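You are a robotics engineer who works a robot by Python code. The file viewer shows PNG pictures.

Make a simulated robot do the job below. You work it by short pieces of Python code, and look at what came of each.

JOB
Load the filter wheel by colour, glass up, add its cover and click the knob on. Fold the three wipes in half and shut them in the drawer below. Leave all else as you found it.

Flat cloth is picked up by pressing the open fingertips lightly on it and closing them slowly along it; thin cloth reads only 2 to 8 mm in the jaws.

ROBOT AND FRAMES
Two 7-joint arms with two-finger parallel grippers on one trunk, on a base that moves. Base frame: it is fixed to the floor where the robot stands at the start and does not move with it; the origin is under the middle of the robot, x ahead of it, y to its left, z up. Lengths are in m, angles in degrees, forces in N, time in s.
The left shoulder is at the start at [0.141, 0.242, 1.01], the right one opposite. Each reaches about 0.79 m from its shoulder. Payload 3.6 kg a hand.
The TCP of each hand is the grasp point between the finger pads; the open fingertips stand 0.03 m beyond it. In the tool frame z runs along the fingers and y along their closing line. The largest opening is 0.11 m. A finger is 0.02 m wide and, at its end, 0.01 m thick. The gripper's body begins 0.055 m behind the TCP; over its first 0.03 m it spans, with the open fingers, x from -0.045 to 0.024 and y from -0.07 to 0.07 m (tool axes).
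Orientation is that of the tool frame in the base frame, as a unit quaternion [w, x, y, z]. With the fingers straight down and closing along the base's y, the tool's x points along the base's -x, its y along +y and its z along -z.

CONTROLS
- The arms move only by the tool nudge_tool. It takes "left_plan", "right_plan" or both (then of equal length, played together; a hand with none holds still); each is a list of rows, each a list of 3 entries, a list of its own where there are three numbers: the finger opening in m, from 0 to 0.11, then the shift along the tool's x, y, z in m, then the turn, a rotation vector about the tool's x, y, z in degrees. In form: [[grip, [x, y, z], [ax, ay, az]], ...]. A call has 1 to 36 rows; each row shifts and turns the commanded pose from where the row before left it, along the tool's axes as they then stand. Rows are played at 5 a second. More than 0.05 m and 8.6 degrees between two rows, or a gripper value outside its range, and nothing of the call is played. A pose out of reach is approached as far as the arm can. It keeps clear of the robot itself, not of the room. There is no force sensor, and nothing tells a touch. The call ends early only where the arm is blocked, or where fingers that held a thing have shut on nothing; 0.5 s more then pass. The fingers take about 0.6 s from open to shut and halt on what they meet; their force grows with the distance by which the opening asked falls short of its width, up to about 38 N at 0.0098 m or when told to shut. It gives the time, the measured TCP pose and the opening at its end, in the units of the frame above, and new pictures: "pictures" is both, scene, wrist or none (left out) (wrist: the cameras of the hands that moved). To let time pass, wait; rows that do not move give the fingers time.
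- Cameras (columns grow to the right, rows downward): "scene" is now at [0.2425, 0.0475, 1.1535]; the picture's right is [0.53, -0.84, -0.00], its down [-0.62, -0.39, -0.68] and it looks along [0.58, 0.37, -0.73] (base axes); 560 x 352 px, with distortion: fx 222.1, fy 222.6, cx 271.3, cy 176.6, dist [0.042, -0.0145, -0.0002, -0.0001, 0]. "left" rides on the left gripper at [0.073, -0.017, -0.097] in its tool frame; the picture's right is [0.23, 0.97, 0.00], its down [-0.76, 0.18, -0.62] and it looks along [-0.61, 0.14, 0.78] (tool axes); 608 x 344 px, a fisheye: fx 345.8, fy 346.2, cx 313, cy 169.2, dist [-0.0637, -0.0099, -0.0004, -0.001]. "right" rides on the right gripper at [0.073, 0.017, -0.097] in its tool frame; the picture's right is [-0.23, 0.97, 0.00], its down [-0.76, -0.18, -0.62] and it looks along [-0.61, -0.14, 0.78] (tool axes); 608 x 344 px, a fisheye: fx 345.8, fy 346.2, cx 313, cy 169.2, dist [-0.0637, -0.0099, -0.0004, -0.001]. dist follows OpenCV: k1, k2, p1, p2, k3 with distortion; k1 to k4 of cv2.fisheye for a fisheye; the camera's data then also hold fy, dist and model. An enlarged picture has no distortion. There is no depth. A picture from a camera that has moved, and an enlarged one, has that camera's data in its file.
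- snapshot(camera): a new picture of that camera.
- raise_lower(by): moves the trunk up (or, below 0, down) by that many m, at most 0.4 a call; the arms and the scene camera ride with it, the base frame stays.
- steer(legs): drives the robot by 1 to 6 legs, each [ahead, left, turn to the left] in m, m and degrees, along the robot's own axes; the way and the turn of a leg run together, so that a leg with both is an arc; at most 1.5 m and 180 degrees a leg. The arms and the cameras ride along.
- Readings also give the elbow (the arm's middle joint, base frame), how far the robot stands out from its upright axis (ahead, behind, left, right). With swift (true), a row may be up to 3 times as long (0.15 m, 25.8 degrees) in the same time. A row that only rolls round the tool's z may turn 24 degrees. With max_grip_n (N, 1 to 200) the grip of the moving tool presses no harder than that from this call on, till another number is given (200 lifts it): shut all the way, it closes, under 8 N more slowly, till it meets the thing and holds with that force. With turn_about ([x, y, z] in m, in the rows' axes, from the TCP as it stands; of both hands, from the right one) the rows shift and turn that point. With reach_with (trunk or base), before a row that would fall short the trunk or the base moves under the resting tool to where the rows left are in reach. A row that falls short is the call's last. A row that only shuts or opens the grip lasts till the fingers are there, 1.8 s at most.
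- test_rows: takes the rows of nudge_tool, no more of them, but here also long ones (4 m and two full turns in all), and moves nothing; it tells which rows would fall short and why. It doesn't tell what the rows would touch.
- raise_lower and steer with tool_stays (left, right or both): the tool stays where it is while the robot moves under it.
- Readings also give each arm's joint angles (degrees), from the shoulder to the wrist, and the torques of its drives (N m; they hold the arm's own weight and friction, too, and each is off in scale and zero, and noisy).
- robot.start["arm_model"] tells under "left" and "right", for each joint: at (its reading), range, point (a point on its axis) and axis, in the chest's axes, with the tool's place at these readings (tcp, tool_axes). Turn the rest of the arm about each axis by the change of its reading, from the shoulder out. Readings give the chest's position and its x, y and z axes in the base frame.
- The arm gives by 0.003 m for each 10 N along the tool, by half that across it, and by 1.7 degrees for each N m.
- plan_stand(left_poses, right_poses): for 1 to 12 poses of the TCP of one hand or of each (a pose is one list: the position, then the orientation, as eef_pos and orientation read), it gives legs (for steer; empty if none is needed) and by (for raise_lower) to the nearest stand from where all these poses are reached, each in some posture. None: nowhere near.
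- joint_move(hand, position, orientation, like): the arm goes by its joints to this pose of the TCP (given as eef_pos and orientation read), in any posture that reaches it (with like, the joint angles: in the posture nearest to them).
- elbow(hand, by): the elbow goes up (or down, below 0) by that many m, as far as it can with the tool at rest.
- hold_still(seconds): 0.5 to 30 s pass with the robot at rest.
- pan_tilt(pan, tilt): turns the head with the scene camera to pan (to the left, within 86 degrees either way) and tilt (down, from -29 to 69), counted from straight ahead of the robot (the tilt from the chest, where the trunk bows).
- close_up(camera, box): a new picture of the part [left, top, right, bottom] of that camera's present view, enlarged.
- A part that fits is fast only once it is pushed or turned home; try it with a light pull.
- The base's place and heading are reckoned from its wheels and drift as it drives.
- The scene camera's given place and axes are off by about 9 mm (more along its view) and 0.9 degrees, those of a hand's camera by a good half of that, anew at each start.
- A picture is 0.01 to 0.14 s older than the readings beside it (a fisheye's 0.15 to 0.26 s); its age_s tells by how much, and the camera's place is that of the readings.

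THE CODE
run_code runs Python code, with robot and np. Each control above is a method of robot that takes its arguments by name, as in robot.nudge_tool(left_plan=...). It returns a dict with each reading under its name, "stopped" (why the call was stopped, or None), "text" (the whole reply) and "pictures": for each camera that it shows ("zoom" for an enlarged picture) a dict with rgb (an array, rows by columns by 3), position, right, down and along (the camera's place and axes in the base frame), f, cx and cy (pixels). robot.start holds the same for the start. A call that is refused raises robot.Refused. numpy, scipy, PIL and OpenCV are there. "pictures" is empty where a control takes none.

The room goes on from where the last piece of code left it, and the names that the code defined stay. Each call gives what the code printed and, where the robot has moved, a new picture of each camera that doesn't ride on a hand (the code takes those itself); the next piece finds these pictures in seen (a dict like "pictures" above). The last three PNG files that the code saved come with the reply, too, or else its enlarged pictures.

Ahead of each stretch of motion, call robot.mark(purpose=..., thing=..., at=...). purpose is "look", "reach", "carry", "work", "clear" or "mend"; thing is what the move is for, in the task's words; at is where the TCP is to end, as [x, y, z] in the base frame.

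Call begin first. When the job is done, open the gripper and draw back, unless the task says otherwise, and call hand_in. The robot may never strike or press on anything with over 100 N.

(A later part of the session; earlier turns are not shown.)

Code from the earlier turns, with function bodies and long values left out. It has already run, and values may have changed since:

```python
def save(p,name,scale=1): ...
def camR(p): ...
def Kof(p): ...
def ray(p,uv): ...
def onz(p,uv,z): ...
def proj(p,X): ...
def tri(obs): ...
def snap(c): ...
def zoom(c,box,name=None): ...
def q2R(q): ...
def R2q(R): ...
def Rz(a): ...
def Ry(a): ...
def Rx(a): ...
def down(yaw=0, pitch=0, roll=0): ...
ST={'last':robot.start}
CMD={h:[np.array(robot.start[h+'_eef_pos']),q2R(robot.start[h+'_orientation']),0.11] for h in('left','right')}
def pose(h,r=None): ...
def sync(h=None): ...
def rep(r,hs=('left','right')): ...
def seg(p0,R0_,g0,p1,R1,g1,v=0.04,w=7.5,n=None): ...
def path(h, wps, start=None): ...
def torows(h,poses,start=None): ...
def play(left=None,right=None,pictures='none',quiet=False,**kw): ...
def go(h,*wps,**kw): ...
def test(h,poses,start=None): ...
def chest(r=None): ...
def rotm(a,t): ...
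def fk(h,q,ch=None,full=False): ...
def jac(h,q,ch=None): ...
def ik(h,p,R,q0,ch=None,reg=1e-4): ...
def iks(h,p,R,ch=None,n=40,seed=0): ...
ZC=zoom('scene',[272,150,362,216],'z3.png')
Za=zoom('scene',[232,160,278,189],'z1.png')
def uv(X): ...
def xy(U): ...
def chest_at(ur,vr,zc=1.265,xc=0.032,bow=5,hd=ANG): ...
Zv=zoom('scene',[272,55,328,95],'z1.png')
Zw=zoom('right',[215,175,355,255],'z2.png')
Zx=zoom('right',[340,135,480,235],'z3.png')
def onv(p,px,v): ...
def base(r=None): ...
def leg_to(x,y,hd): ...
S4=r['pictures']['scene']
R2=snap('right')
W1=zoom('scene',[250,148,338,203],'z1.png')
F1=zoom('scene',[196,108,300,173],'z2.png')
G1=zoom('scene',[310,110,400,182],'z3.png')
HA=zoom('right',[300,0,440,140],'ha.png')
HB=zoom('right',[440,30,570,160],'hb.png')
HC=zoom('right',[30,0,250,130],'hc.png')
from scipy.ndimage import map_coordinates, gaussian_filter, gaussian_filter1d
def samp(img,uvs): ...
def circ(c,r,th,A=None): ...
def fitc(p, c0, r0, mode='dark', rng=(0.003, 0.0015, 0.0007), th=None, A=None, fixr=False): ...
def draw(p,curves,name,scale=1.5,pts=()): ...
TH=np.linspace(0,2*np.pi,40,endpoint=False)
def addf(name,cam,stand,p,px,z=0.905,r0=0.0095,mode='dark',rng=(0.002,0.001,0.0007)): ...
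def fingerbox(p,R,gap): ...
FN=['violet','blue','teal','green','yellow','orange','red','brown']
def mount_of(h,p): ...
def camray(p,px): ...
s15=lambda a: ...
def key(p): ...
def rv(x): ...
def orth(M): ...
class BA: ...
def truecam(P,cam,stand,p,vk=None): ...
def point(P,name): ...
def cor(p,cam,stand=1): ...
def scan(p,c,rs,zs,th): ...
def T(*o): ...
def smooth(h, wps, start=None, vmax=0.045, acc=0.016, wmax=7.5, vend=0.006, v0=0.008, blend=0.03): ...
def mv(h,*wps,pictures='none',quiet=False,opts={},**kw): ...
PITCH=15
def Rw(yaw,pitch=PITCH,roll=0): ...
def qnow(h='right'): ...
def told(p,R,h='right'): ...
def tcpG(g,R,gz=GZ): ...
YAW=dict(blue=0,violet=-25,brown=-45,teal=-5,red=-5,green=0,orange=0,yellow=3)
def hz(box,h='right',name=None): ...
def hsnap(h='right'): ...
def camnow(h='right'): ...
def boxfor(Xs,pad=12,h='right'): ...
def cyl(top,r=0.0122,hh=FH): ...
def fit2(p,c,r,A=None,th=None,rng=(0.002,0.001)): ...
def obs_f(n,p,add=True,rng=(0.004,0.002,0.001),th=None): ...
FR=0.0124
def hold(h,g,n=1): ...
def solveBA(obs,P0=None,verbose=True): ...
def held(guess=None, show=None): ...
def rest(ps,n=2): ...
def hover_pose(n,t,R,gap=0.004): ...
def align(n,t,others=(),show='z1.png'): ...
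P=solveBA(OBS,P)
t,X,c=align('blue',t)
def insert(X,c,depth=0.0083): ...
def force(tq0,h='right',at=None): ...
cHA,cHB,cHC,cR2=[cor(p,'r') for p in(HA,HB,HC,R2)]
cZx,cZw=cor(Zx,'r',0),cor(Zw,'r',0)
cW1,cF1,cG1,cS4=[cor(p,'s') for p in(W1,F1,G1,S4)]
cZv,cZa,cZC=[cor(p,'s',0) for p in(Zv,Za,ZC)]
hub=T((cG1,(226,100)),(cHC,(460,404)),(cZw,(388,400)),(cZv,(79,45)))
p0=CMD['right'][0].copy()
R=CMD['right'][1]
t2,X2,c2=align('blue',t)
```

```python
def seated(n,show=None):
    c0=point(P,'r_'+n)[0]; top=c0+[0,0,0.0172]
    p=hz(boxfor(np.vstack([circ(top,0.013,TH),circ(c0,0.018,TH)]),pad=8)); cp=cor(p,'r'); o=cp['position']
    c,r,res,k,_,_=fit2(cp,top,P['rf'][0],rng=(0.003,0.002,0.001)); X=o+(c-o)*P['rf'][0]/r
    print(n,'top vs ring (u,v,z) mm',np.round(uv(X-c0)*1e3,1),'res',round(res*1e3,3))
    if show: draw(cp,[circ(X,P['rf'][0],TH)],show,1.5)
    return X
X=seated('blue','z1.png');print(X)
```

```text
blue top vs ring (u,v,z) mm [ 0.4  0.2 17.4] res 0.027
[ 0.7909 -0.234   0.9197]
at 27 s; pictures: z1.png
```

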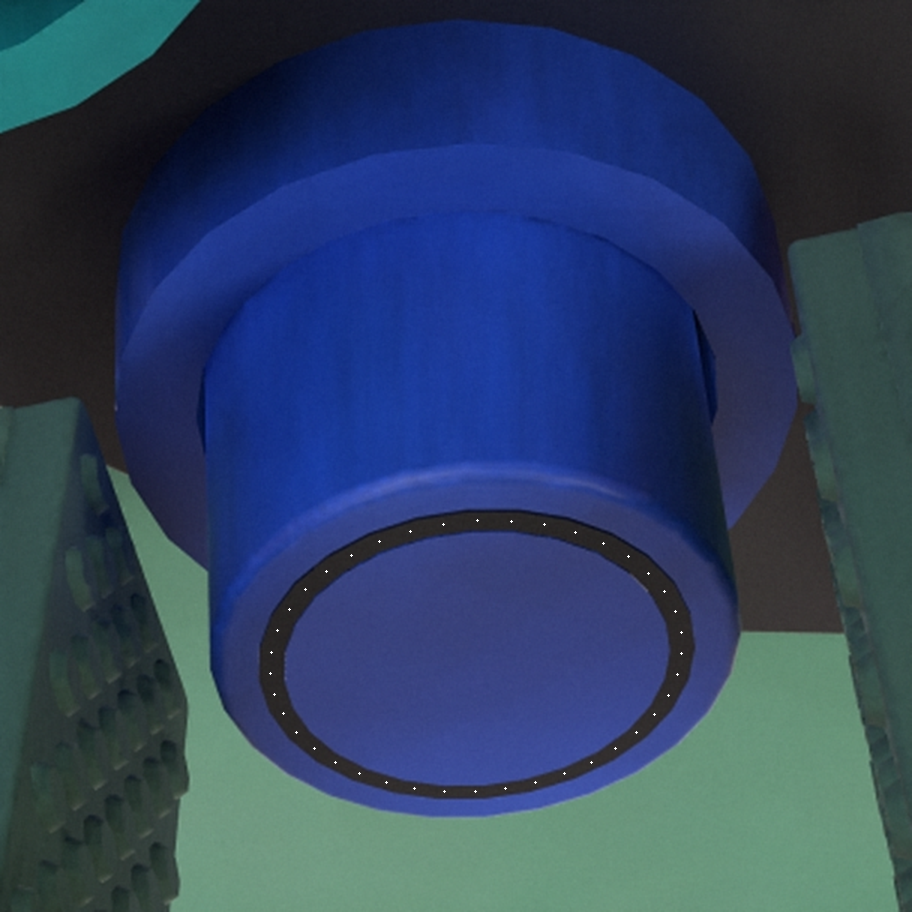

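```python
FH=0.0263; TIP=0.033; TN=np.array([-0.001,0,0.0198])
def boxpts(x0,x1,y0,y1,z0,z1,d=0.005):
    ax=[np.linspace(a,b,max(2,int(np.ceil((b-a)/d))+1)) for a,b in((x0,x1),(y0,y1),(z0,z1))]
    G=np.stack(np.meshgrid(*ax,indexing='ij'),-1).reshape(-1,3)
    return G[(G[:,0]==x0)|(G[:,0]==x1)|(G[:,1]==y0)|(G[:,1]==y1)|(G[:,2]==z0)|(G[:,2]==z1)]
def handpts(gap,h='right'):
    o=[]
    for s in(1,-1):
        a=boxpts(-0.01,0.01,gap/2,gap/2+0.01,0.01,TIP);b=boxpts(-0.01,0.01,gap/2,gap/2+0.018,-0.055,0.011)
        o+= [a*[1,s,1],b*[1,s,1]]
    o.append(boxpts(-0.045,0.024,-0.07,0.07,-0.125,-0.055,0.01)); s=1 if h=='right' else -1
    o.append(boxpts(0.055,0.10,s*0.017-0.022,s*0.017+0.022,-0.125,-0.08,0.01))
    u=np.random.RandomState(0).randn(200,3); o.append(u/np.linalg.norm(u,axis=1,keepdims=True)*0.065+[0,0,-0.19])
    return np.vstack(o)
DONE={'blue':X}; LEFTF=[n for n in FN if n!='blue']
SPIN=xy([0.6843,-0.3528,0.9502]); KNOB=xy([0.897,-0.170,0.895]); HUB=xy([0.7582,-0.5619,0.8996])
def obstacles(skip=()):
    O={'spindle':(SPIN,0.0045),'collar':(SPIN-[0,0,0.0296],0.01),'knob':(KNOB,0.01),'hub':(HUB,0.011)}
    for n in LEFTF: O[n]=(point(P,'f_'+n)[0],FR)
    for n,X in DONE.items(): O[n]=(X,FR)
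    return {k:v for k,v in O.items() if k not in skip}
def clear(ps,t=None,skip=(),gap=None):
    O=obstacles(skip); m={}; p0,R0_,g0=CMD['right']; dense=[]
    for p,R,g in ps:
        dense+=seg(p0,R0_,g0,p,R,g,n=3); p0,R0_,g0=p,R,g
    for p,R,g in dense:
        Q=p+handpts(gap or max(g,0.024))@R.T
        if t is not None: Q=np.vstack([Q,cyl(p+R@t,FR,FH)])
        for k,(c,r) in O.items():
            a=np.hypot(Q[:,0]-c[0],Q[:,1]-c[1])-r; b=Q[:,2]-c[2]
            d=np.where((a>0)&(b>0),np.hypot(a,b),np.maximum(a,b)).min(); m[k]=min(m.get(k,9),d)
        U=uv(Q); m['wall']=min(m.get('wall',9),0.939-U[:,0].max())
        w=U[(U[:,2]<1.11)&(U[:,0]>0.5)]; m['lid']=min(m.get('lid',9),w[:,1].min()+0.70)
    print('clearances mm',{k:round(v*1e3) for k,v in m.items() if v<0.02}); return min(m.values())
def reach_ok(h,ps):
    r=robot.test_rows(**{h+'_plan':torows(h,ps[:36])}); ok='every row is in reach' in r['text']
    if not ok: print(r['text'])
    return ok
def plan_pick(n,zt=0.975,pitch=PITCH):
    R=Rw(YAW[n],pitch); tg=told(point(P,'f_'+n)[0]-R@TN,R); p0=CMD['right'][0]
    ps=smooth('right',[dict(p=[p0[0],p0[1],zt],b=0.018),dict(p=[tg[0],tg[1],min(zt,tg[2]+0.055)],R=R,g=0.044,b=0.025),dict(p=tg,g=0.04)])
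    return tg,ps
def pick(n,**kw):
    tg,ps=plan_pick(n,**kw)
    c=clear(ps,skip=(n,))
    assert c>0.003 and reach_ok('right',ps)
    robot.mark(purpose='reach',thing=n+' filter',at=tg.tolist())
    r=play(right=ps+[ps[-1],(ps[-1][0],ps[-1][1],0.0)],max_grip_n=14)
    t,X,cp=held(TN,show='z2.png'); LEFTF.remove(n); return t
t=pick('violet')
```

```text
clearances mm {'spindle': 19, 'blue': 2}
Traceback (most recent call last):
  File "code41", line 51, in <module>
    t=pick('violet')
  File "code41", line 47, in pick
    assert c>0.003 and reach_ok('right',ps)
           ^^^^^^^^^^^^^^^^^^^^^^^^^^^^^^^^
AssertionError
at 27 s; pictures: none, as the robot has not moved
```

```python
t=pick('violet',zt=0.982)
```

```text
clearances mm {'spindle': 19, 'blue': 2}
Traceback (most recent call last):
  File "code42", line 1, in <module>
    t=pick('violet',zt=0.982)
  File "code41", line 47, in pick
    assert c>0.003 and reach_ok('right',ps)
           ^^^^^^^^^^^^^^^^^^^^^^^^^^^^^^^^
AssertionError
at 27 s; pictures: none, as the robot has not moved
```

```python
def pick(n,**kw):
    tg,ps=plan_pick(n,**kw)
    off=tg-(point(P,'f_'+n)[0]-ps[-1][1]@TN)
    c=clear(ps,skip=(n,))
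    assert c>0.001 and reach_ok('right',ps)
    robot.mark(purpose='reach',thing=n+' filter',at=tg.tolist())
    r=play(right=ps+[ps[-1],(ps[-1][0],ps[-1][1],0.0)],max_grip_n=14)
    t,X,cp=held(TN,show='z2.png'); LEFTF.remove(n); return t
t=pick('violet',zt=0.978)
print(ST['last']['right_elbow'])
```

```text
clearances mm {'spindle': 19, 'blue': 2}
t 30.5 stopped: None
  right [ 0.7165 -0.3784  0.9236] err mm [ 0.1 -0.6 -0. ] deg [ 0.1 -0.2 -0.2] gap 0.0239 j [16.7, 82.2, -44.0, 131.9, 69.6, -81.9, 104.1] tq [4.71, 13.22, 5.22, 1.49, -0.14, -0.03, -0.01]
held top in tool mm [-2.34 -0.48 19.74] res 0.039 90 height seen 25.1
[0.5188, -0.5939, 1.208]
at 30 s; pictures: scene, z2.png
```

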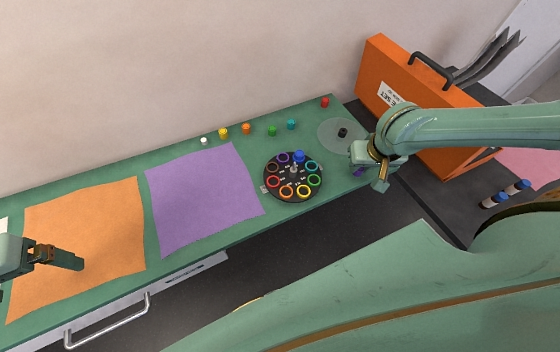

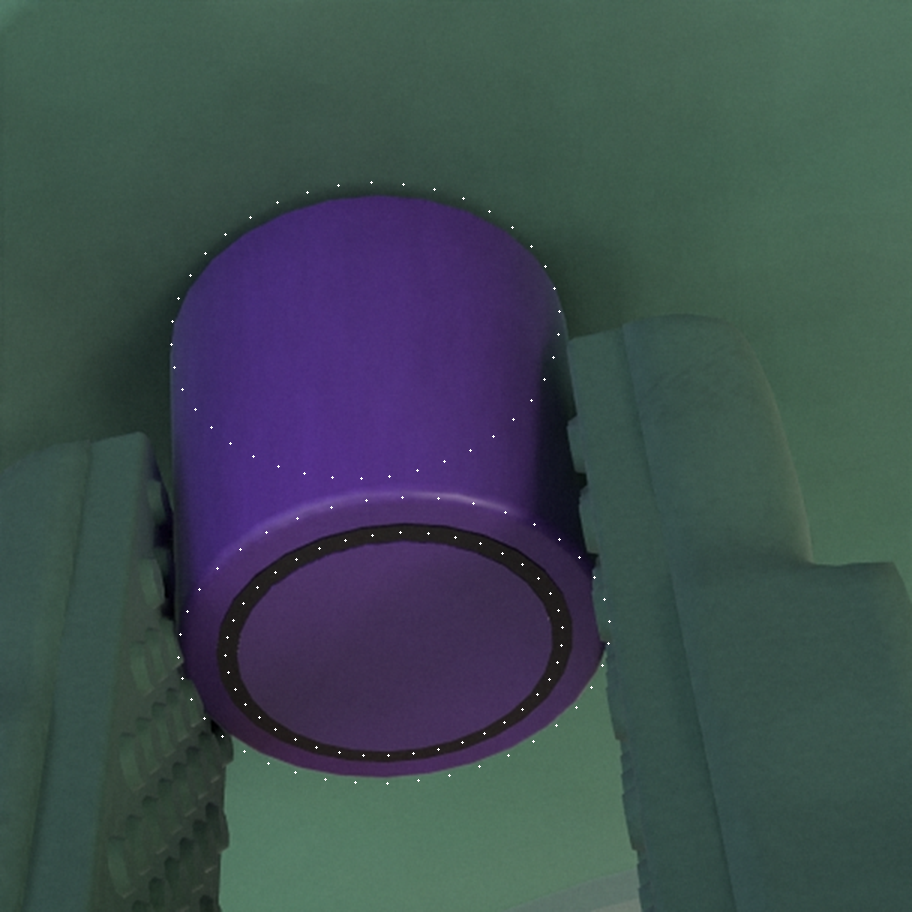

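```python
def align2(n,t,show='z1.png'):
    t,X,cp=held(t); o=cp['position']; c0,rad=point(P,'r_'+n); dz=[]; cn=cor(camnow(),'r')
    for m in FN:
        if m==n: continue
        Xm,rm=(DONE[m],P['rf'][0]) if m in DONE else point(P,'r_'+m)
        U=proj(cn,circ(Xm,rm+0.003,TH))
        if U[:,1].min()<3 or U[:,1].max()>190 or U[:,0].min()<3 or U[:,0].max()>604 or np.linalg.norm(Xm-c0)>0.09: continue
        q=cor(hz(boxfor(circ(Xm,0.018,TH),pad=6)),'r')
        try: c,r,res,k=(fit2(q,Xm,rm,rng=(0.003,0.002,0.001))[:4] if m in DONE else fitc(q,Xm,rm,'up',(0.003,0.0015,0.0007,0.0004)))
        except Exception as e: continue
        d=o+(c-o)*rm/r-Xm
        print('  ',m,np.round(uv(d)*1e3,2),round(res*1e3,3),k)
        if res<0.00006 and k>75 and abs(d[2])<0.002: dz.append(d[2])
    dz=np.sum(dz)/(len(dz)+0.7)
    c0=c0+[0,0,dz]
    p=hz(boxfor(np.vstack([cyl(X),circ(c0,0.018,TH)]),pad=8)); cp=cor(p,'r')
    a=np.arctan2(*(o-c0)[1::-1]); th=a+np.linspace(-1.35,1.35,70)
    c,r,res,k=fitc(cp,c0,rad,'up',(0.003,0.0015,0.0007,0.0004),th=th,fixr=True); print('dz',round(dz*1e3,2),'own ring d',np.round(uv(c-c0)*1e3,2),round(res*1e3,3),k)
    if show: draw(cp,[circ(c,r,TH),cyl(X,FR,FH)],show,1.5)
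    print('filter - ring (u,v) mm',np.round(uv(X-c)[:2]*1e3,2),'bottom above rim',round((X[2]-FH-c[2])*1e3,2))
    return t,X,c,res
def carry(n,t,yaw=0,zt=1.005,via=(),pitch=PITCH,dry=False):
    R=Rw(yaw,pitch); hp=hover_pose(n,t,R); p0=CMD['right'][0]
    ps=smooth('right',[dict(p=[p0[0],p0[1],min(zt,p0[2]+0.06)],b=0.04)]+[dict(v) for v in via]+[dict(p=[hp[0],hp[1],zt],R=R,b=0.025),dict(p=hp)])
    c=clear(ps,t=t); ok=reach_ok('right',ps)
    if dry: return
    assert c>0.004 and ok
    robot.mark(purpose='carry',thing=n+' filter',at=(hp-[0,0,0.0125]).tolist())
    r=play(right=rest(ps)); ST['tq0']=r['right_joint torques']
    return align2(n,t)
t,X,c,res=carry('violet',t,zt=1.0)
```

```text
clearances mm {'blue': 11}
t 32.9 stopped: None
  right [ 0.7917 -0.19    0.9528] err mm [ 0.5 -0.4 -0.8] deg [-0.1 -0.   0. ] gap 0.0239 j [41.3, 41.9, -49.3, 118.1, 84.0, -119.7, 95.6] tq [8.69, 5.17, 6.0, 3.12, -0.16, 0.06, 0.09]
held top in tool mm [-2.62 -0.59 20.29] res 0.016 90 height seen 25.4
   blue [ 0.32 -1.1  -0.63] 0.026 90
   teal [ 1.13 -0.74 -0.24] 0.026 90
   brown [ 1.2  -0.62 -0.16] 0.022 90
dz -0.28 own ring d [ 1.23 -0.7   0.  ] 0.027 70
filter - ring (u,v) mm [-0.38  0.22] bottom above rim 3.35
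at 33 s; pictures: scene, z1.png
```

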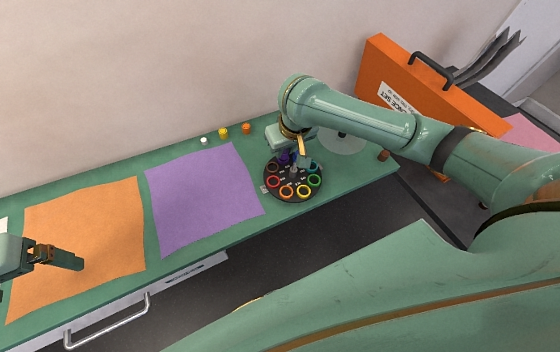

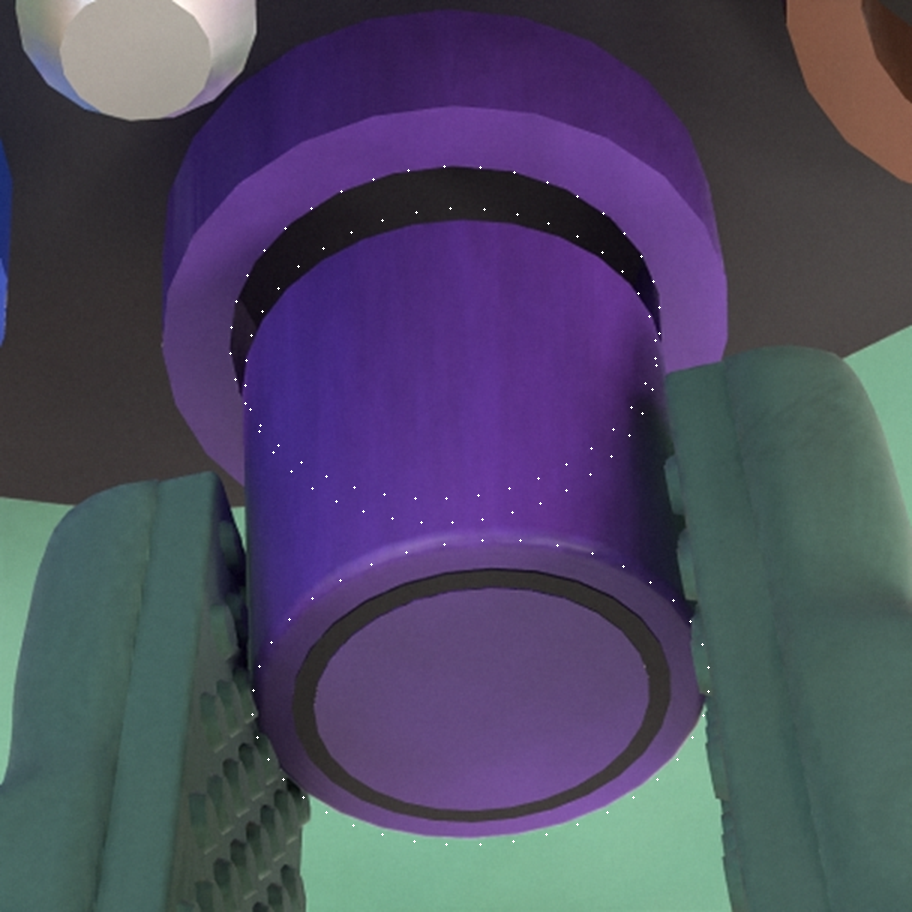

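```python
def put(n,X,c):
    r=play(right=insert(X,c,0.0085))
    e=pose('right')[0]-CMD['right'][0]; F=force(ST['tq0'],at=X-[0,0,0.03]); print('F',F)
    assert e[2]<0.0013 and abs(F[2])<5, 'resistance'
    robot.mark(purpose='clear',thing=n+' filter',at=(CMD['right'][0]+[0,0,0.04]).tolist())
    play(right=hold('right',0.036,1),quiet=True)
    DONE[n]=seated(n,'z3.png')
put('violet',X,c)
```

```text
t 34.0 stopped: None
  right [ 0.7923 -0.1903  0.9417] err mm [ 0.7 -0.6 -0. ] deg [ 0.  -0.1  0.1] gap 0.0239 j [39.9, 41.6, -49.3, 117.0, 81.3, -117.5, 93.7] tq [8.3, 5.82, 5.8, 3.42, -0.22, -0.05, 0.07]
F [ 0.761   0.6384 -0.6161]
violet top vs ring (u,v,z) mm [ 1.6 -0.5 17.5] res 0.018
at 35 s; pictures: scene, z3.png
```

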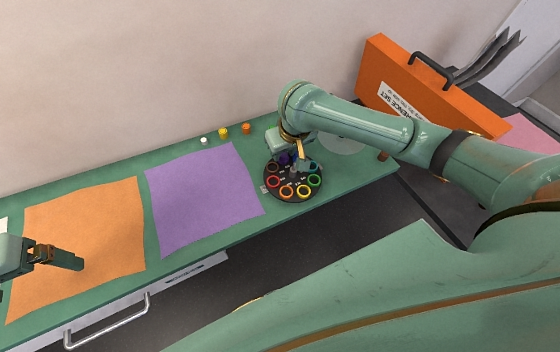

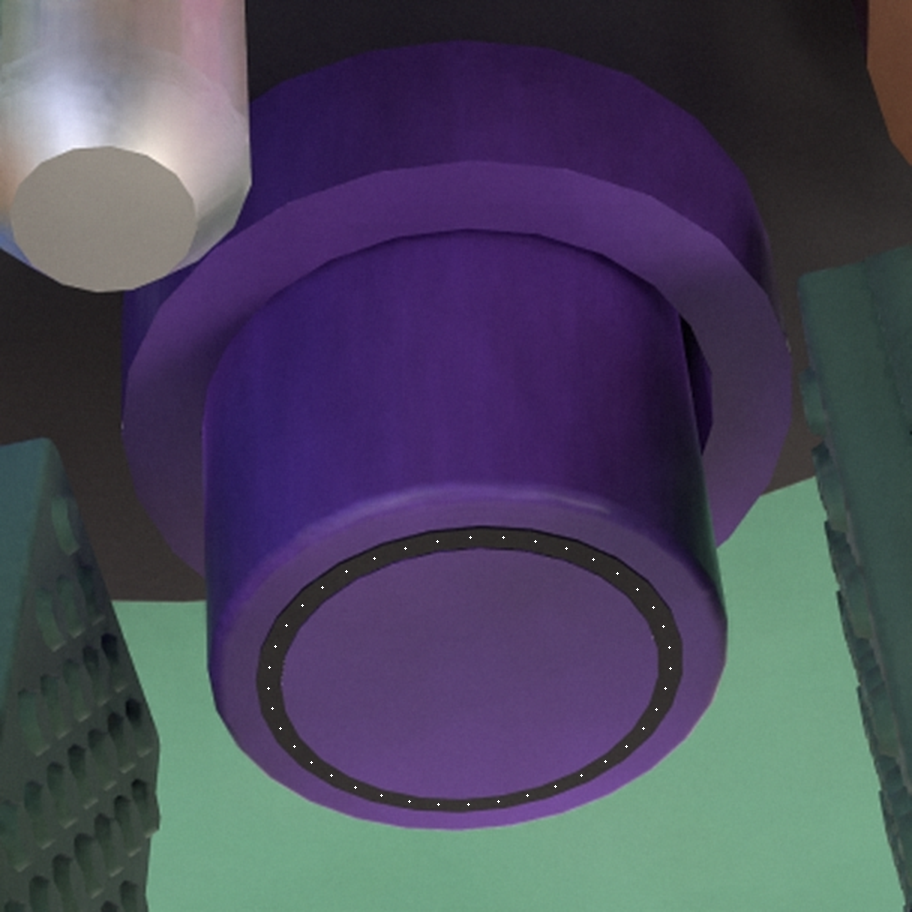

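```python
t=pick('teal',zt=0.98)
t,X,c,res=carry('teal',t,zt=0.985)
```

```text
clearances mm {'green': 14, 'blue': 4, 'violet': 2}
t 38.2 stopped: None
  right [ 0.9189 -0.2469  0.9252] err mm [ 0.1 -0.3  0.1] deg [-0.2 -0.2 -0.1] gap 0.0239 j [46.1, 36.9, -42.0, 87.1, 75.9, -105.0, 68.4] tq [10.71, 6.41, 5.51, 3.58, -0.07, -0.08, 0.12]
held top in tool mm [-0.9  -0.45 19.29] res 0.039 90 height seen 24.9
clearances mm {'spindle': 20, 'blue': 15}
t 40.6 stopped: None
  right [ 0.7501 -0.2587  0.953 ] err mm [ 0.1 -0.6 -0.1] deg [-0.2  0.1  0.2] gap 0.0239 j [30.3, 56.7, -42.6, 129.6, 82.7, -111.2, 91.1] tq [7.05, 7.65, 5.6, 2.7, -0.08, -0.05, 0.12]
held top in tool mm [-1.02 -0.51 19.44] res 0.03 90 height seen 25.1
   violet [-0.4   0.2   0.34] 0.056 90
   blue [ 18.91  -0.9  -13.5 ] 0.173 90
dz 0.2 own ring d [1.78 0.23 0.  ] 0.025 70
filter - ring (u,v) mm [-1.8  -0.64] bottom above rim 3.3
at 41 s; pictures: scene, z2.png, z1.png
```

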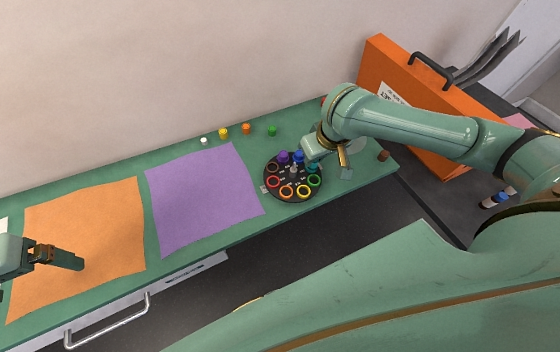

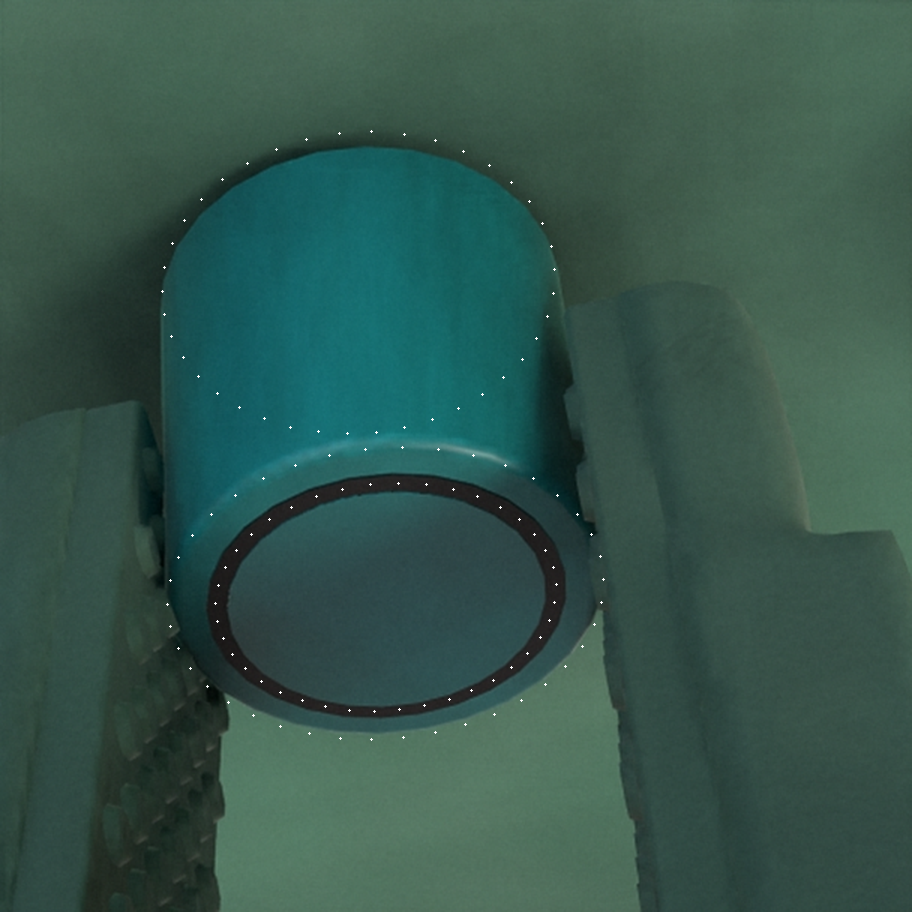

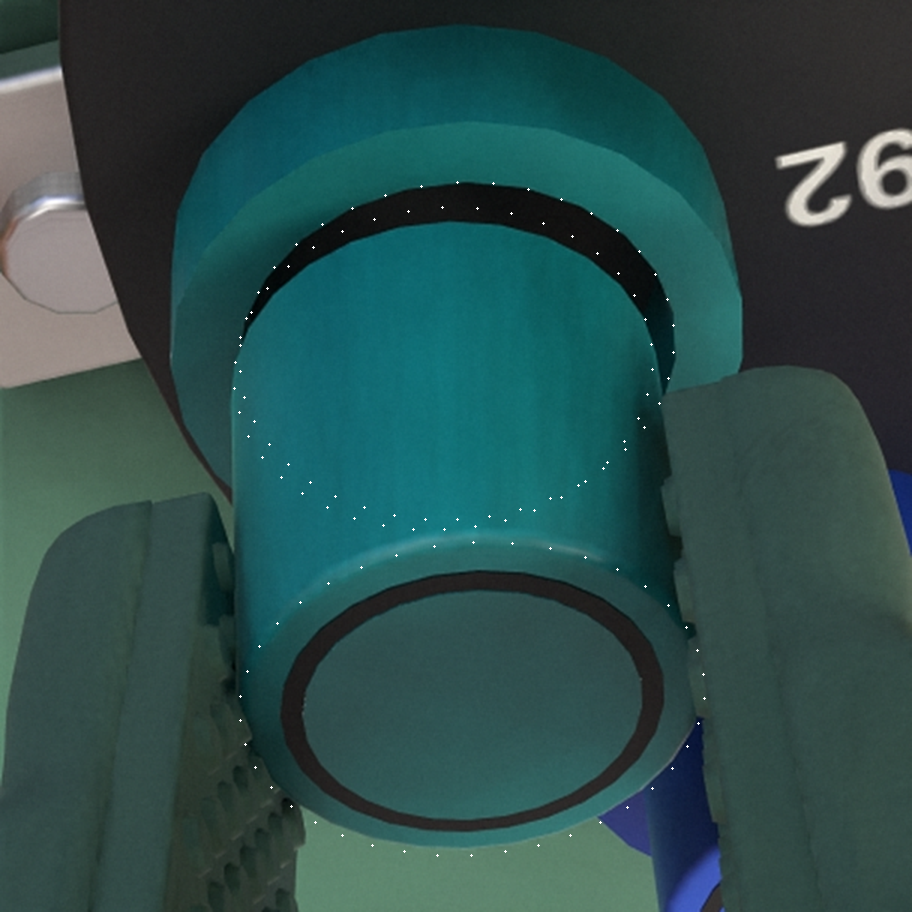

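```python
def fine(n,t,X,c):
    for i in range(2):
        d=c-X
        if np.hypot(d[0],d[1])<(0.0008 if i==0 else 0.0009): break
        above=X[2]-FH-c[2]
        p1=CMD['right'][0]+[d[0],d[1],-max(0,above-0.0018)]
        r=play(right=[(p1,CMD['right'][1],CMD['right'][2])]*3); ST['tq0']=r['right_joint torques']
        t,X,c,res=align2(n,t)
    return t,X,c
def insert(X,c,depth=0.0083):
    d=c-X; above=X[2]-FH-c[2]; p0=CMD['right'][0].copy()
    a=p0+[d[0],d[1],-max(0.0002,above-0.0015)]; b=p0+[d[0],d[1],-(above+depth)]
    return smooth('right',[dict(p=a,v=0.003,b=0),dict(p=b,v=0.004)],v0=0.003,vend=0.003)
t,X,c=fine('teal',t,X,c)
assert np.hypot(*(X-c)[:2])<0.001
put('teal',X,c)
```

```text
t 41.2 stopped: None
  right [ 0.7514 -0.2575  0.9515] err mm [-0.2 -0.4 -0.1] deg [-0.2  0.1  0.1] gap 0.0239 j [30.3, 56.3, -42.7, 129.2, 82.5, -111.1, 90.8] tq [6.77, 8.96, 5.54, 3.12, -0.2, 0.02, 0.09]
held top in tool mm [-1.03 -0.51 19.46] res 0.033 90 height seen 25.1
   violet [-0.74  0.16 -0.05] 0.046 90
   blue [ 1.83 -0.08 -1.31] 0.151 89
dz -0.03 own ring d [1.32 0.26 0.  ] 0.026 70
filter - ring (u,v) mm [ 0.43 -0.  ] bottom above rim 2.1
t 42.1 stopped: None
  right [ 0.7519 -0.2575  0.941 ] err mm [ 0.7 -0.3 -0. ] deg [-0.2  0.1  0.1] gap 0.0239 j [29.1, 55.7, -43.0, 128.0, 80.1, -109.5, 89.5] tq [6.54, 8.52, 5.48, 2.94, -0.22, 0.03, 0.06]
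F [-0.4303 -0.0964  0.884 ]
teal top vs ring (u,v,z) mm [ 1.9 -0.5 17.9] res 0.028
at 43 s; pictures: scene, z1.png, z3.png
```

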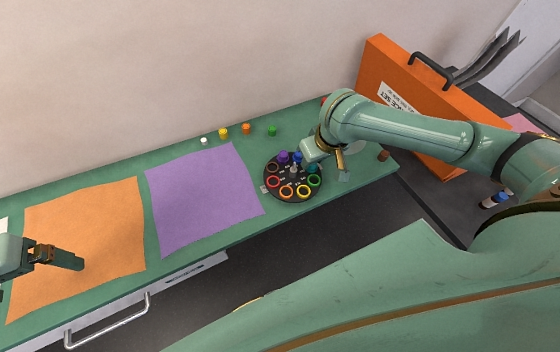

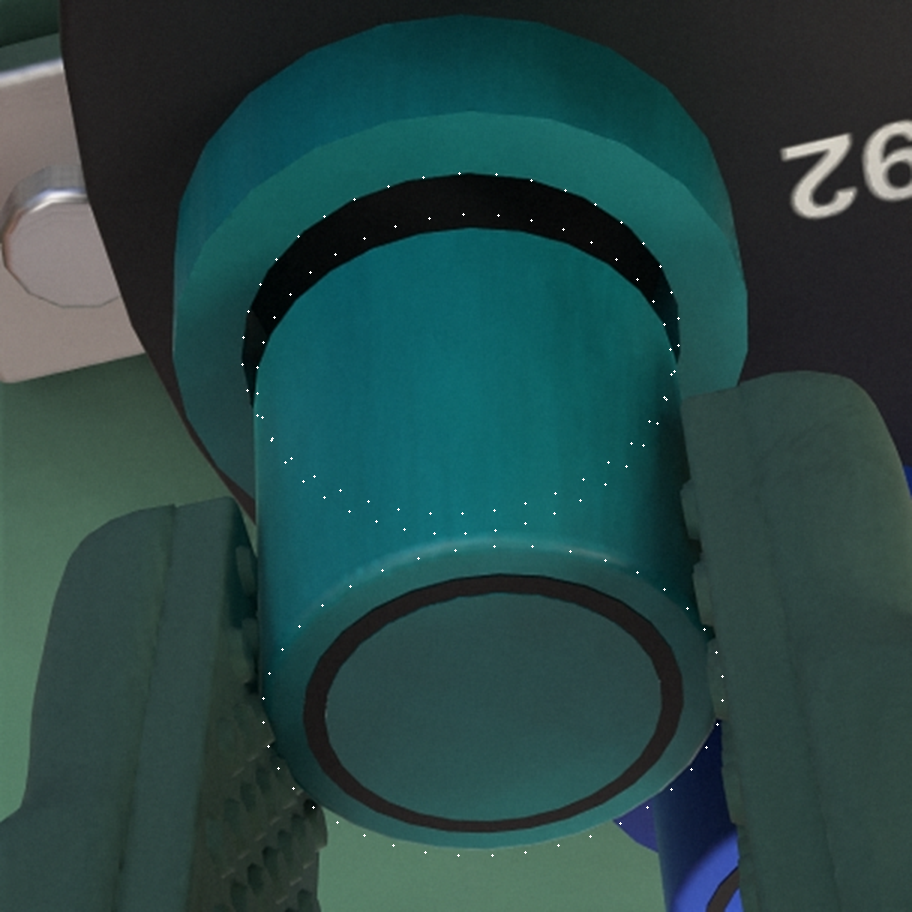

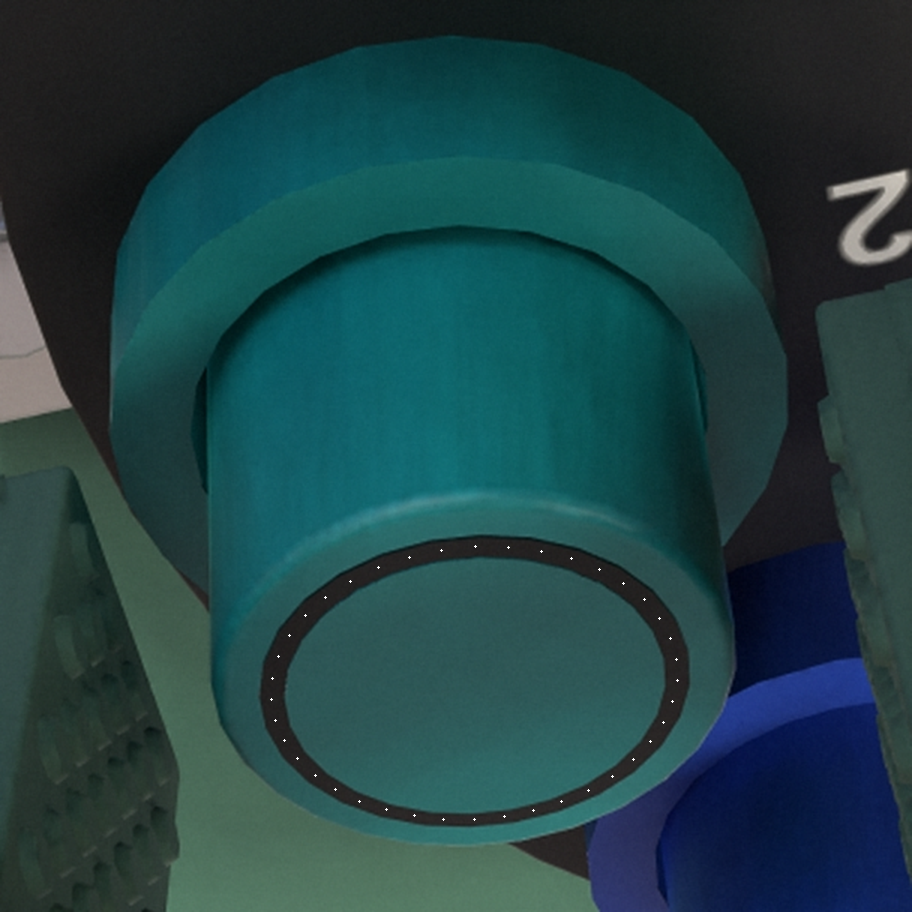

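```python
BIAS=xy([0.001,0.0,0])
def hover_pose(n,t,R,gap=0.004):
    top=point(P,'r_'+n)[0]+[0,0,gap+FH]+BIAS; return told(top-R@t,R)
YAW['brown']=-42
t=pick('brown',zt=0.978)
print(uv(ST['last']['right_elbow']))
```

```text
clearances mm {'spindle': 13, 'collar': 16, 'blue': 13, 'teal': 2, 'lid': 17}
t 47.1 stopped: None
  right [ 0.7484 -0.4674  0.9235] err mm [ 0.2 -0.7  0.3] deg [ 0.1  0.1 -0.1] gap 0.0239 j [10.4, 90.8, -38.0, 119.6, 75.4, -69.2, 103.2] tq [4.92, 15.97, 5.8, 0.98, -0.11, -0.01, 0.05]
held top in tool mm [-1.25 -0.44 19.78] res 0.028 90 height seen 25.1
[ 0.3769 -0.6945  1.2519]
at 47 s; pictures: scene, z2.png
```

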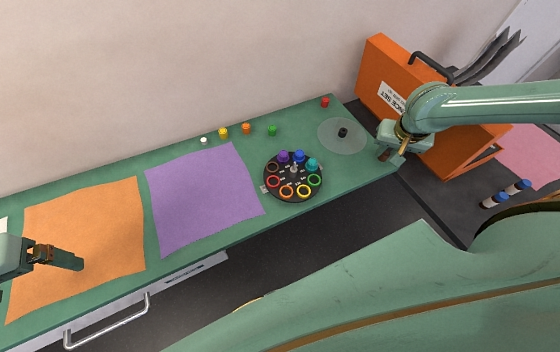

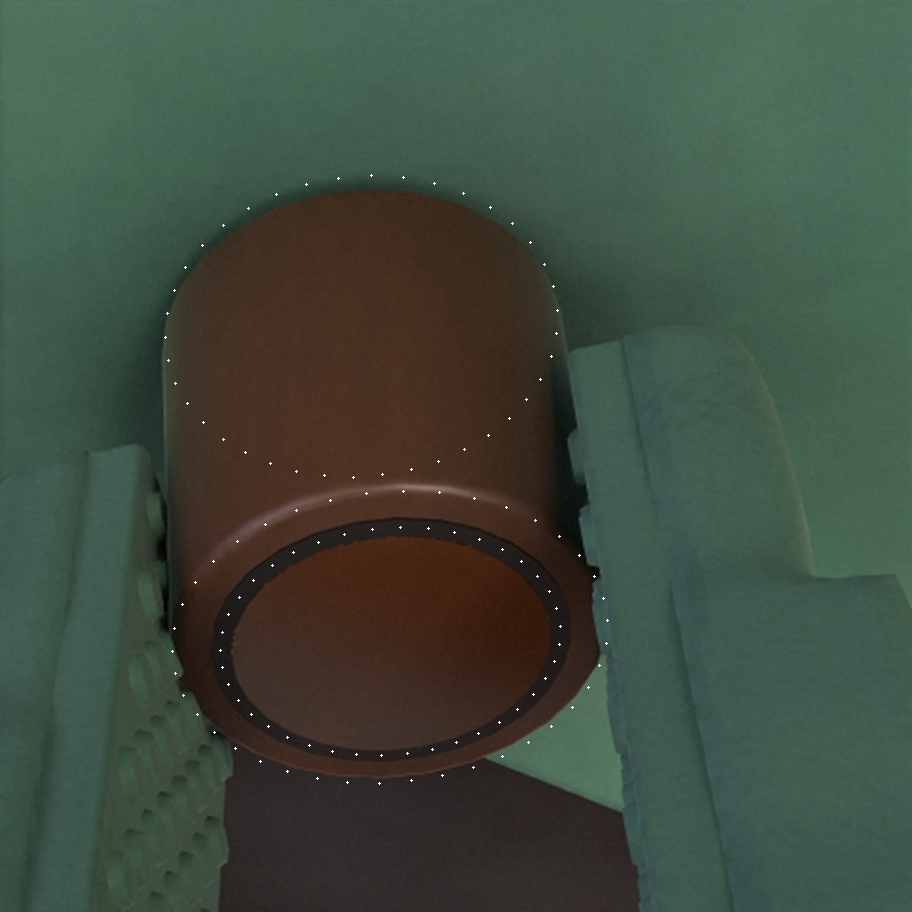

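```python
def place(n,t,**kw):
    t,X,c,res=carry(n,t,**kw)
    assert res<0.00008 and np.hypot(*(X-c)[:2])<0.004 and 0.0015<X[2]-FH-c[2]<0.007
    t,X,c=fine(n,t,X,c)
    assert np.hypot(*(X-c)[:2])<0.001
    put(n,X,c)
p0=CMD['right'][0]
place('brown',t,zt=1.012,via=[dict(p=xy([0.69,-0.42,1.012]),R=Rw(-15),b=0.08)])
```

```text
clearances mm {'violet': 11, 'lid': 17}
t 50.1 stopped: None
  right [ 0.7682 -0.154   0.9538] err mm [ 0.7 -0.4 -0.1] deg [-0.  -0.3 -0.2] gap 0.0239 j [40.3, 35.4, -50.3, 120.3, 84.7, -128.3, 104.8] tq [8.5, 3.46, 5.52, 3.61, -0.23, 0.06, 0.03]
held top in tool mm [-1.22 -0.52 19.96] res 0.027 90 height seen 25.1
   violet [-0.55 -0.72 -1.02] 0.049 90
   blue [ 0.16 -1.05 -0.97] 0.031 90
dz -0.74 own ring d [ 1.34 -0.44  0.  ] 0.028 70
filter - ring (u,v) mm [0.15 0.01] bottom above rim 4.44
t 51.1 stopped: None
  right [ 0.7682 -0.1537  0.9412] err mm [ 0.8 -0.   0.2] deg [ 0.1 -0.1 -0.2] gap 0.0239 j [38.6, 35.0, -50.3, 119.1, 81.3, -125.8, 102.3] tq [8.52, 2.55, 4.66, 3.81, -0.03, -0.02, 0.14]
F [ 1.6714  0.4581 -0.4118]
brown top vs ring (u,v,z) mm [ 1.5  0.1 17.1] res 0.024
at 52 s; pictures: scene, z1.png, z3.png
```

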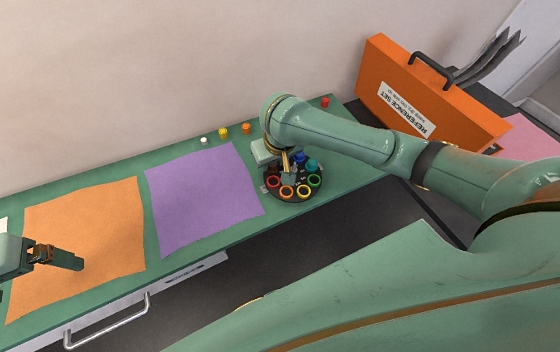

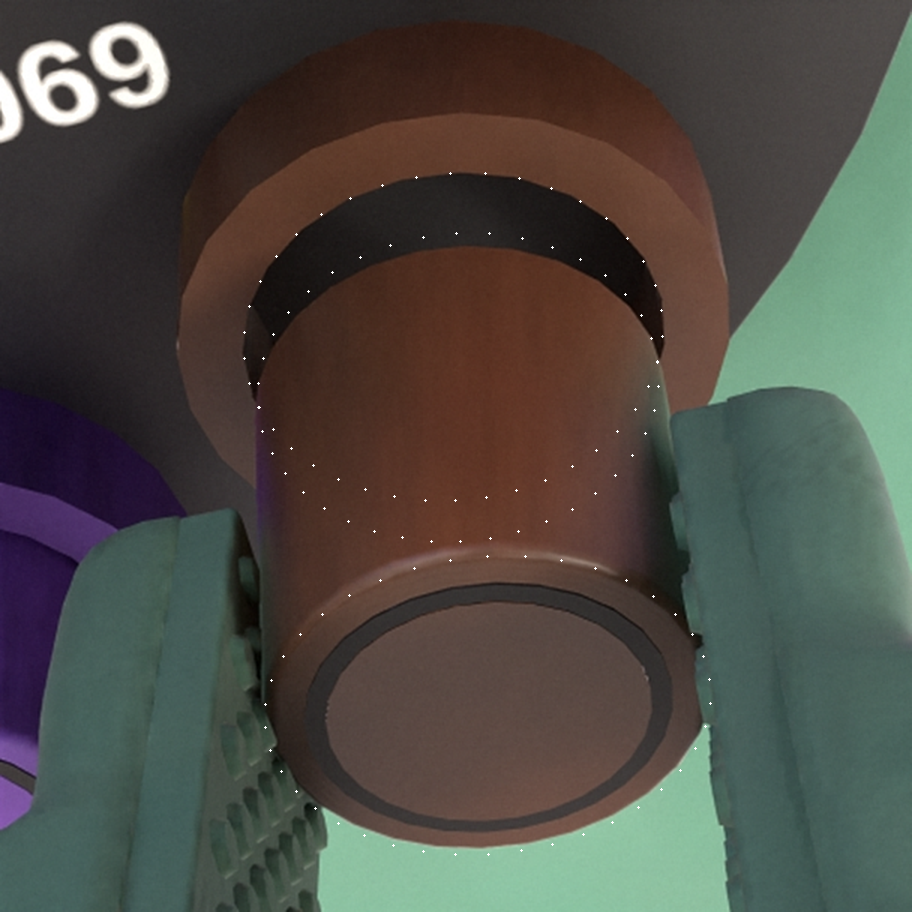

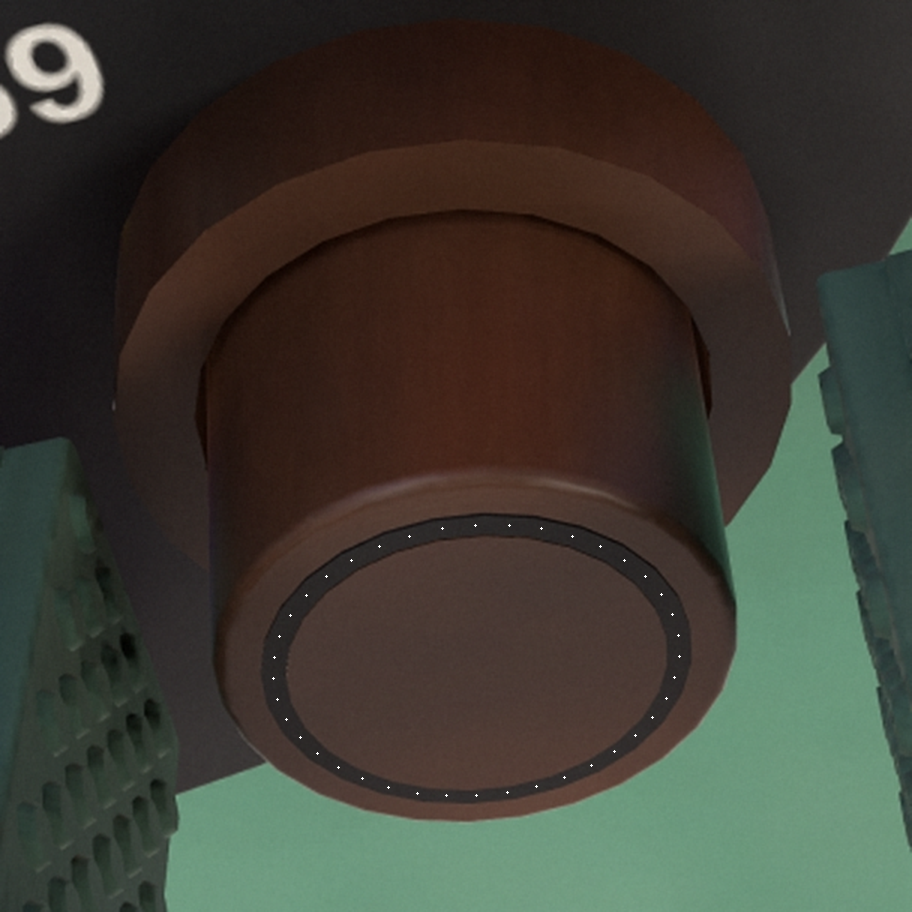

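```python
HZ=0.8765
for k in ('red','green','orange','yellow'):
    try:
        q=hz(boxfor(cyl(point(P,'f_'+k)[0]),pad=6),name='z1.png' if k=='red' else None); obs_f('f_'+k,q,add=False)
    except Exception as e: print(k,e)
cR2=cor(R2,'r');cS4=cor(S4,'s')
print('back edge',uv(onz(cR2,[(220,171),(330,150),(430,131),(600,102)],HZ)),uv(onz(cS4,[(2,196),(150,148),(290,106)],HZ)))
Zr=zoom('scene',[300,80,356,115],'z2.png'); cZr=cor(Zr,'s'); c,r,res,k=fitc(cZr,point(P,'f_red')[0],0.0097,'dark'); print('red by scene',uv(c-point(P,'f_red')[0])*1e3,res)
Zr=zoom('scene',[236,112,292,147]); cZr=cor(Zr,'s')
for k in('green','orange'):
    c,r,res,_=fitc(cZr,point(P,'f_'+k)[0],0.0097,'dark'); print(k,'by scene',uv(c-point(P,'f_'+k)[0])*1e3,res)
tg,ps=plan_pick('red',zt=0.985); clear(ps,skip=('red',)); reach_ok('right',ps)
```

```text
f_red plane d mm [0.16 2.59 0.  ] size d mm [ 26.87 -24.79 -10.71] res 0.257 77
f_green plane d mm [0.77 0.25 0.  ] size d mm [ 5.52 -1.24 -2.26] res 0.122 77
f_orange plane d mm [-1.78  2.91  0.  ] size d mm [-15.03   3.01   5.44] res 0.226 84
f_yellow plane d mm [-4.81 -0.51  0.  ] size d mm [ 0.07  0.63 -1.96] res 0.224 82
back edge [[ 0.9397 -0.5879  0.8765]
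 [ 0.939  -0.4434  0.8765]
 [ 0.9362 -0.32    0.8765]
 [ 0.9298 -0.0229  0.8765]] [[ 0.9294  0.331   0.8765]
 [ 0.9423 -0.0206  0.8765]
 [ 0.9409 -0.4768  0.8765]]
red by scene [ 0.0014 -0.1367  0.    ] 6.289331183966136e-05
green by scene [-2.0618  0.8617  0.    ] 0.00023945352532933964
orange by scene [ 0.1611 -0.1576  0.    ] 5.471332903620157e-05
clearances mm {'spindle': 20, 'violet': 4, 'brown': 3, 'wall': 12}
at 52 s; pictures: scene, z1.png, z2.png
```

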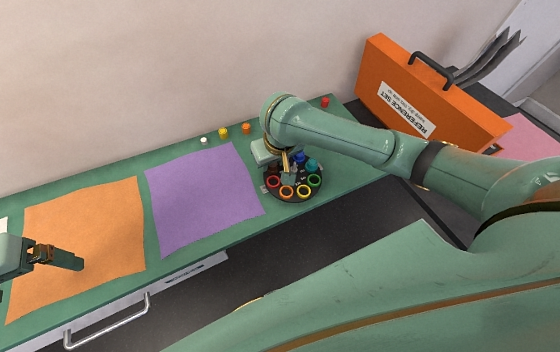

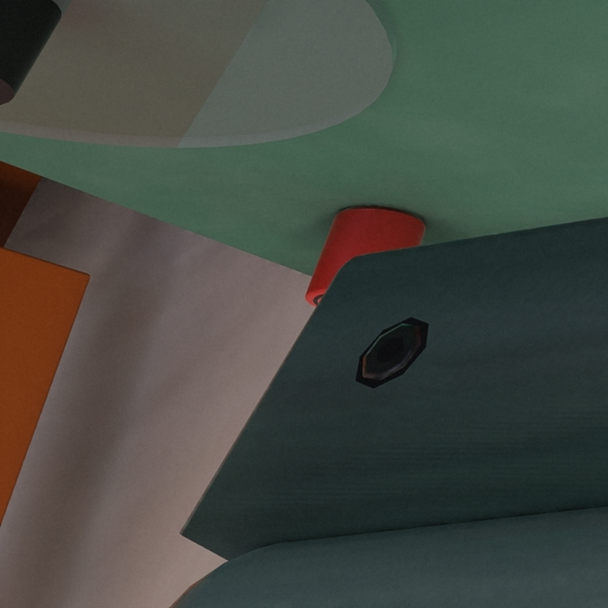

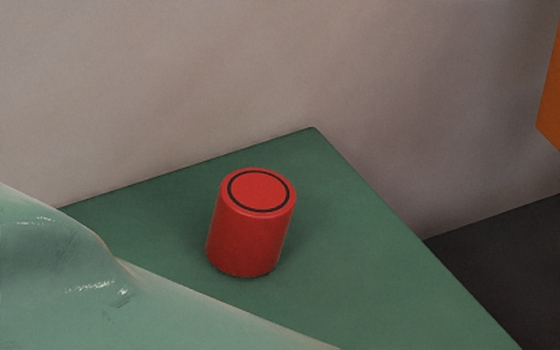

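```python
YAW['red']=-1
t=pick('red',zt=0.985); print(uv(ST['last']['right_elbow']))
carry('red',t,zt=1.012,dry=True,via=[dict(p=xy([0.74,-0.40,1.012]),b=0.08)])
```

```text
clearances mm {'spindle': 20, 'violet': 4, 'brown': 3, 'wall': 17}
t 56.2 stopped: None
  right [ 0.9929 -0.3835  0.9252] err mm [ 0.6 -0.2  0.3] deg [ 0.1  0.1 -0.1] gap 0.0236 j [50.7, 37.0, -27.2, 58.7, 73.7, -96.2, 30.4] tq [11.96, 9.17, 4.69, 3.79, 0.02, 0.1, 0.1]
held top in tool mm [-67.64  -8.3  114.25] res 0.16 89 height seen 26.3
[ 0.5546 -0.5593  1.104 ]
clearances mm {'violet': -12, 'brown': -12, 'wall': -60}
right hand would fall short: row 11, 12, 13 (row 11: joint 4 at its end (1 is at the shoulder); short by 0.009 m and 0.0 degrees; the last pose is in reach with the trunk moved by 0.05 m; with reach_with the robot looks for a place from which the rows are in reach)
at 56 s; pictures: scene, z2.png
```

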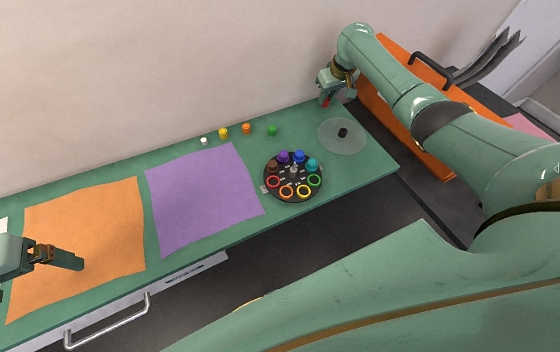

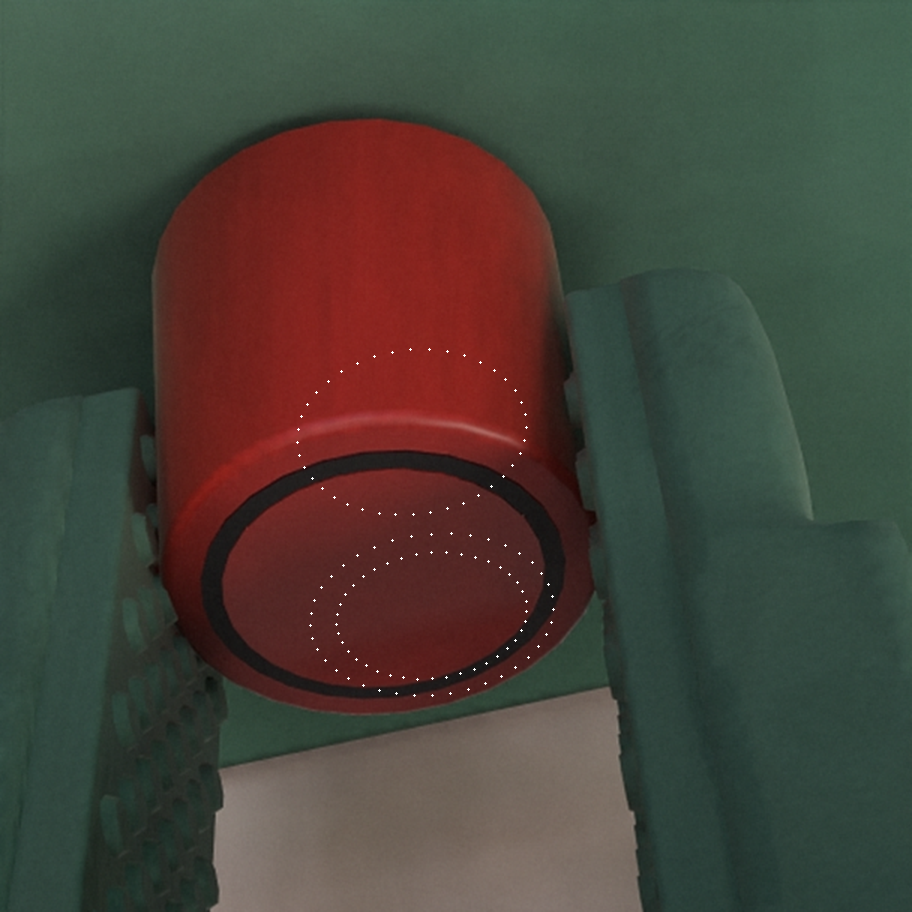

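```python
def fit2(p,c,r,A=None,th=None,rng=(0.002,0.001)):
    img=gaussian_filter(p['rgb'].astype(float).max(-1),1.0); g=rng[0]; best=(-1e9,None)
    tt=np.linspace(0,2*np.pi,36,endpoint=False); gs=np.arange(-g,g+1e-9,0.0004)
    D=np.array([[a,b,0] for a in gs for b in gs])
    def val(rr):
        U=proj(p,(circ(c,rr,tt)[None]+D[:,None]).reshape(-1,3)); return map_coordinates(img,[U[:,1],U[:,0]],order=1,mode='nearest').reshape(len(D),-1)
    for rr in (r*0.97,r,r*1.03):
        m=val(rr); s=np.clip(np.minimum(val(rr-0.0013)-m,val(rr+0.0013)-m),-10,25).mean(1); i=s.argmax()
        if s[i]>best[0]: best=(s[i],np.array(c)+D[i],rr)
    c,r=best[1:]
    a=fitc(p,c,r-0.0006,'dn',(0.0008,0.0005,0.0004),A=A,th=th); b=fitc(p,a[0],a[1]+0.0012,'up',(0.0006,0.0004),A=A,th=th)
    return (a[0]+b[0])/2,(a[1]+b[1])/2,max(a[2],b[2]),min(a[3],b[3]),a,b
t,X,cp=held(TN,show='z2.png')
carry('red',t,zt=1.012,dry=True,via=[dict(p=xy([0.76,-0.42,1.012]),b=0.08)])
```

```text
held top in tool mm [-0.55 -0.49 19.9 ] res 0.025 90 height seen 25.3
clearances mm {'brown': 16, 'wall': 17}
at 56 s; pictures: scene, z2.png
```

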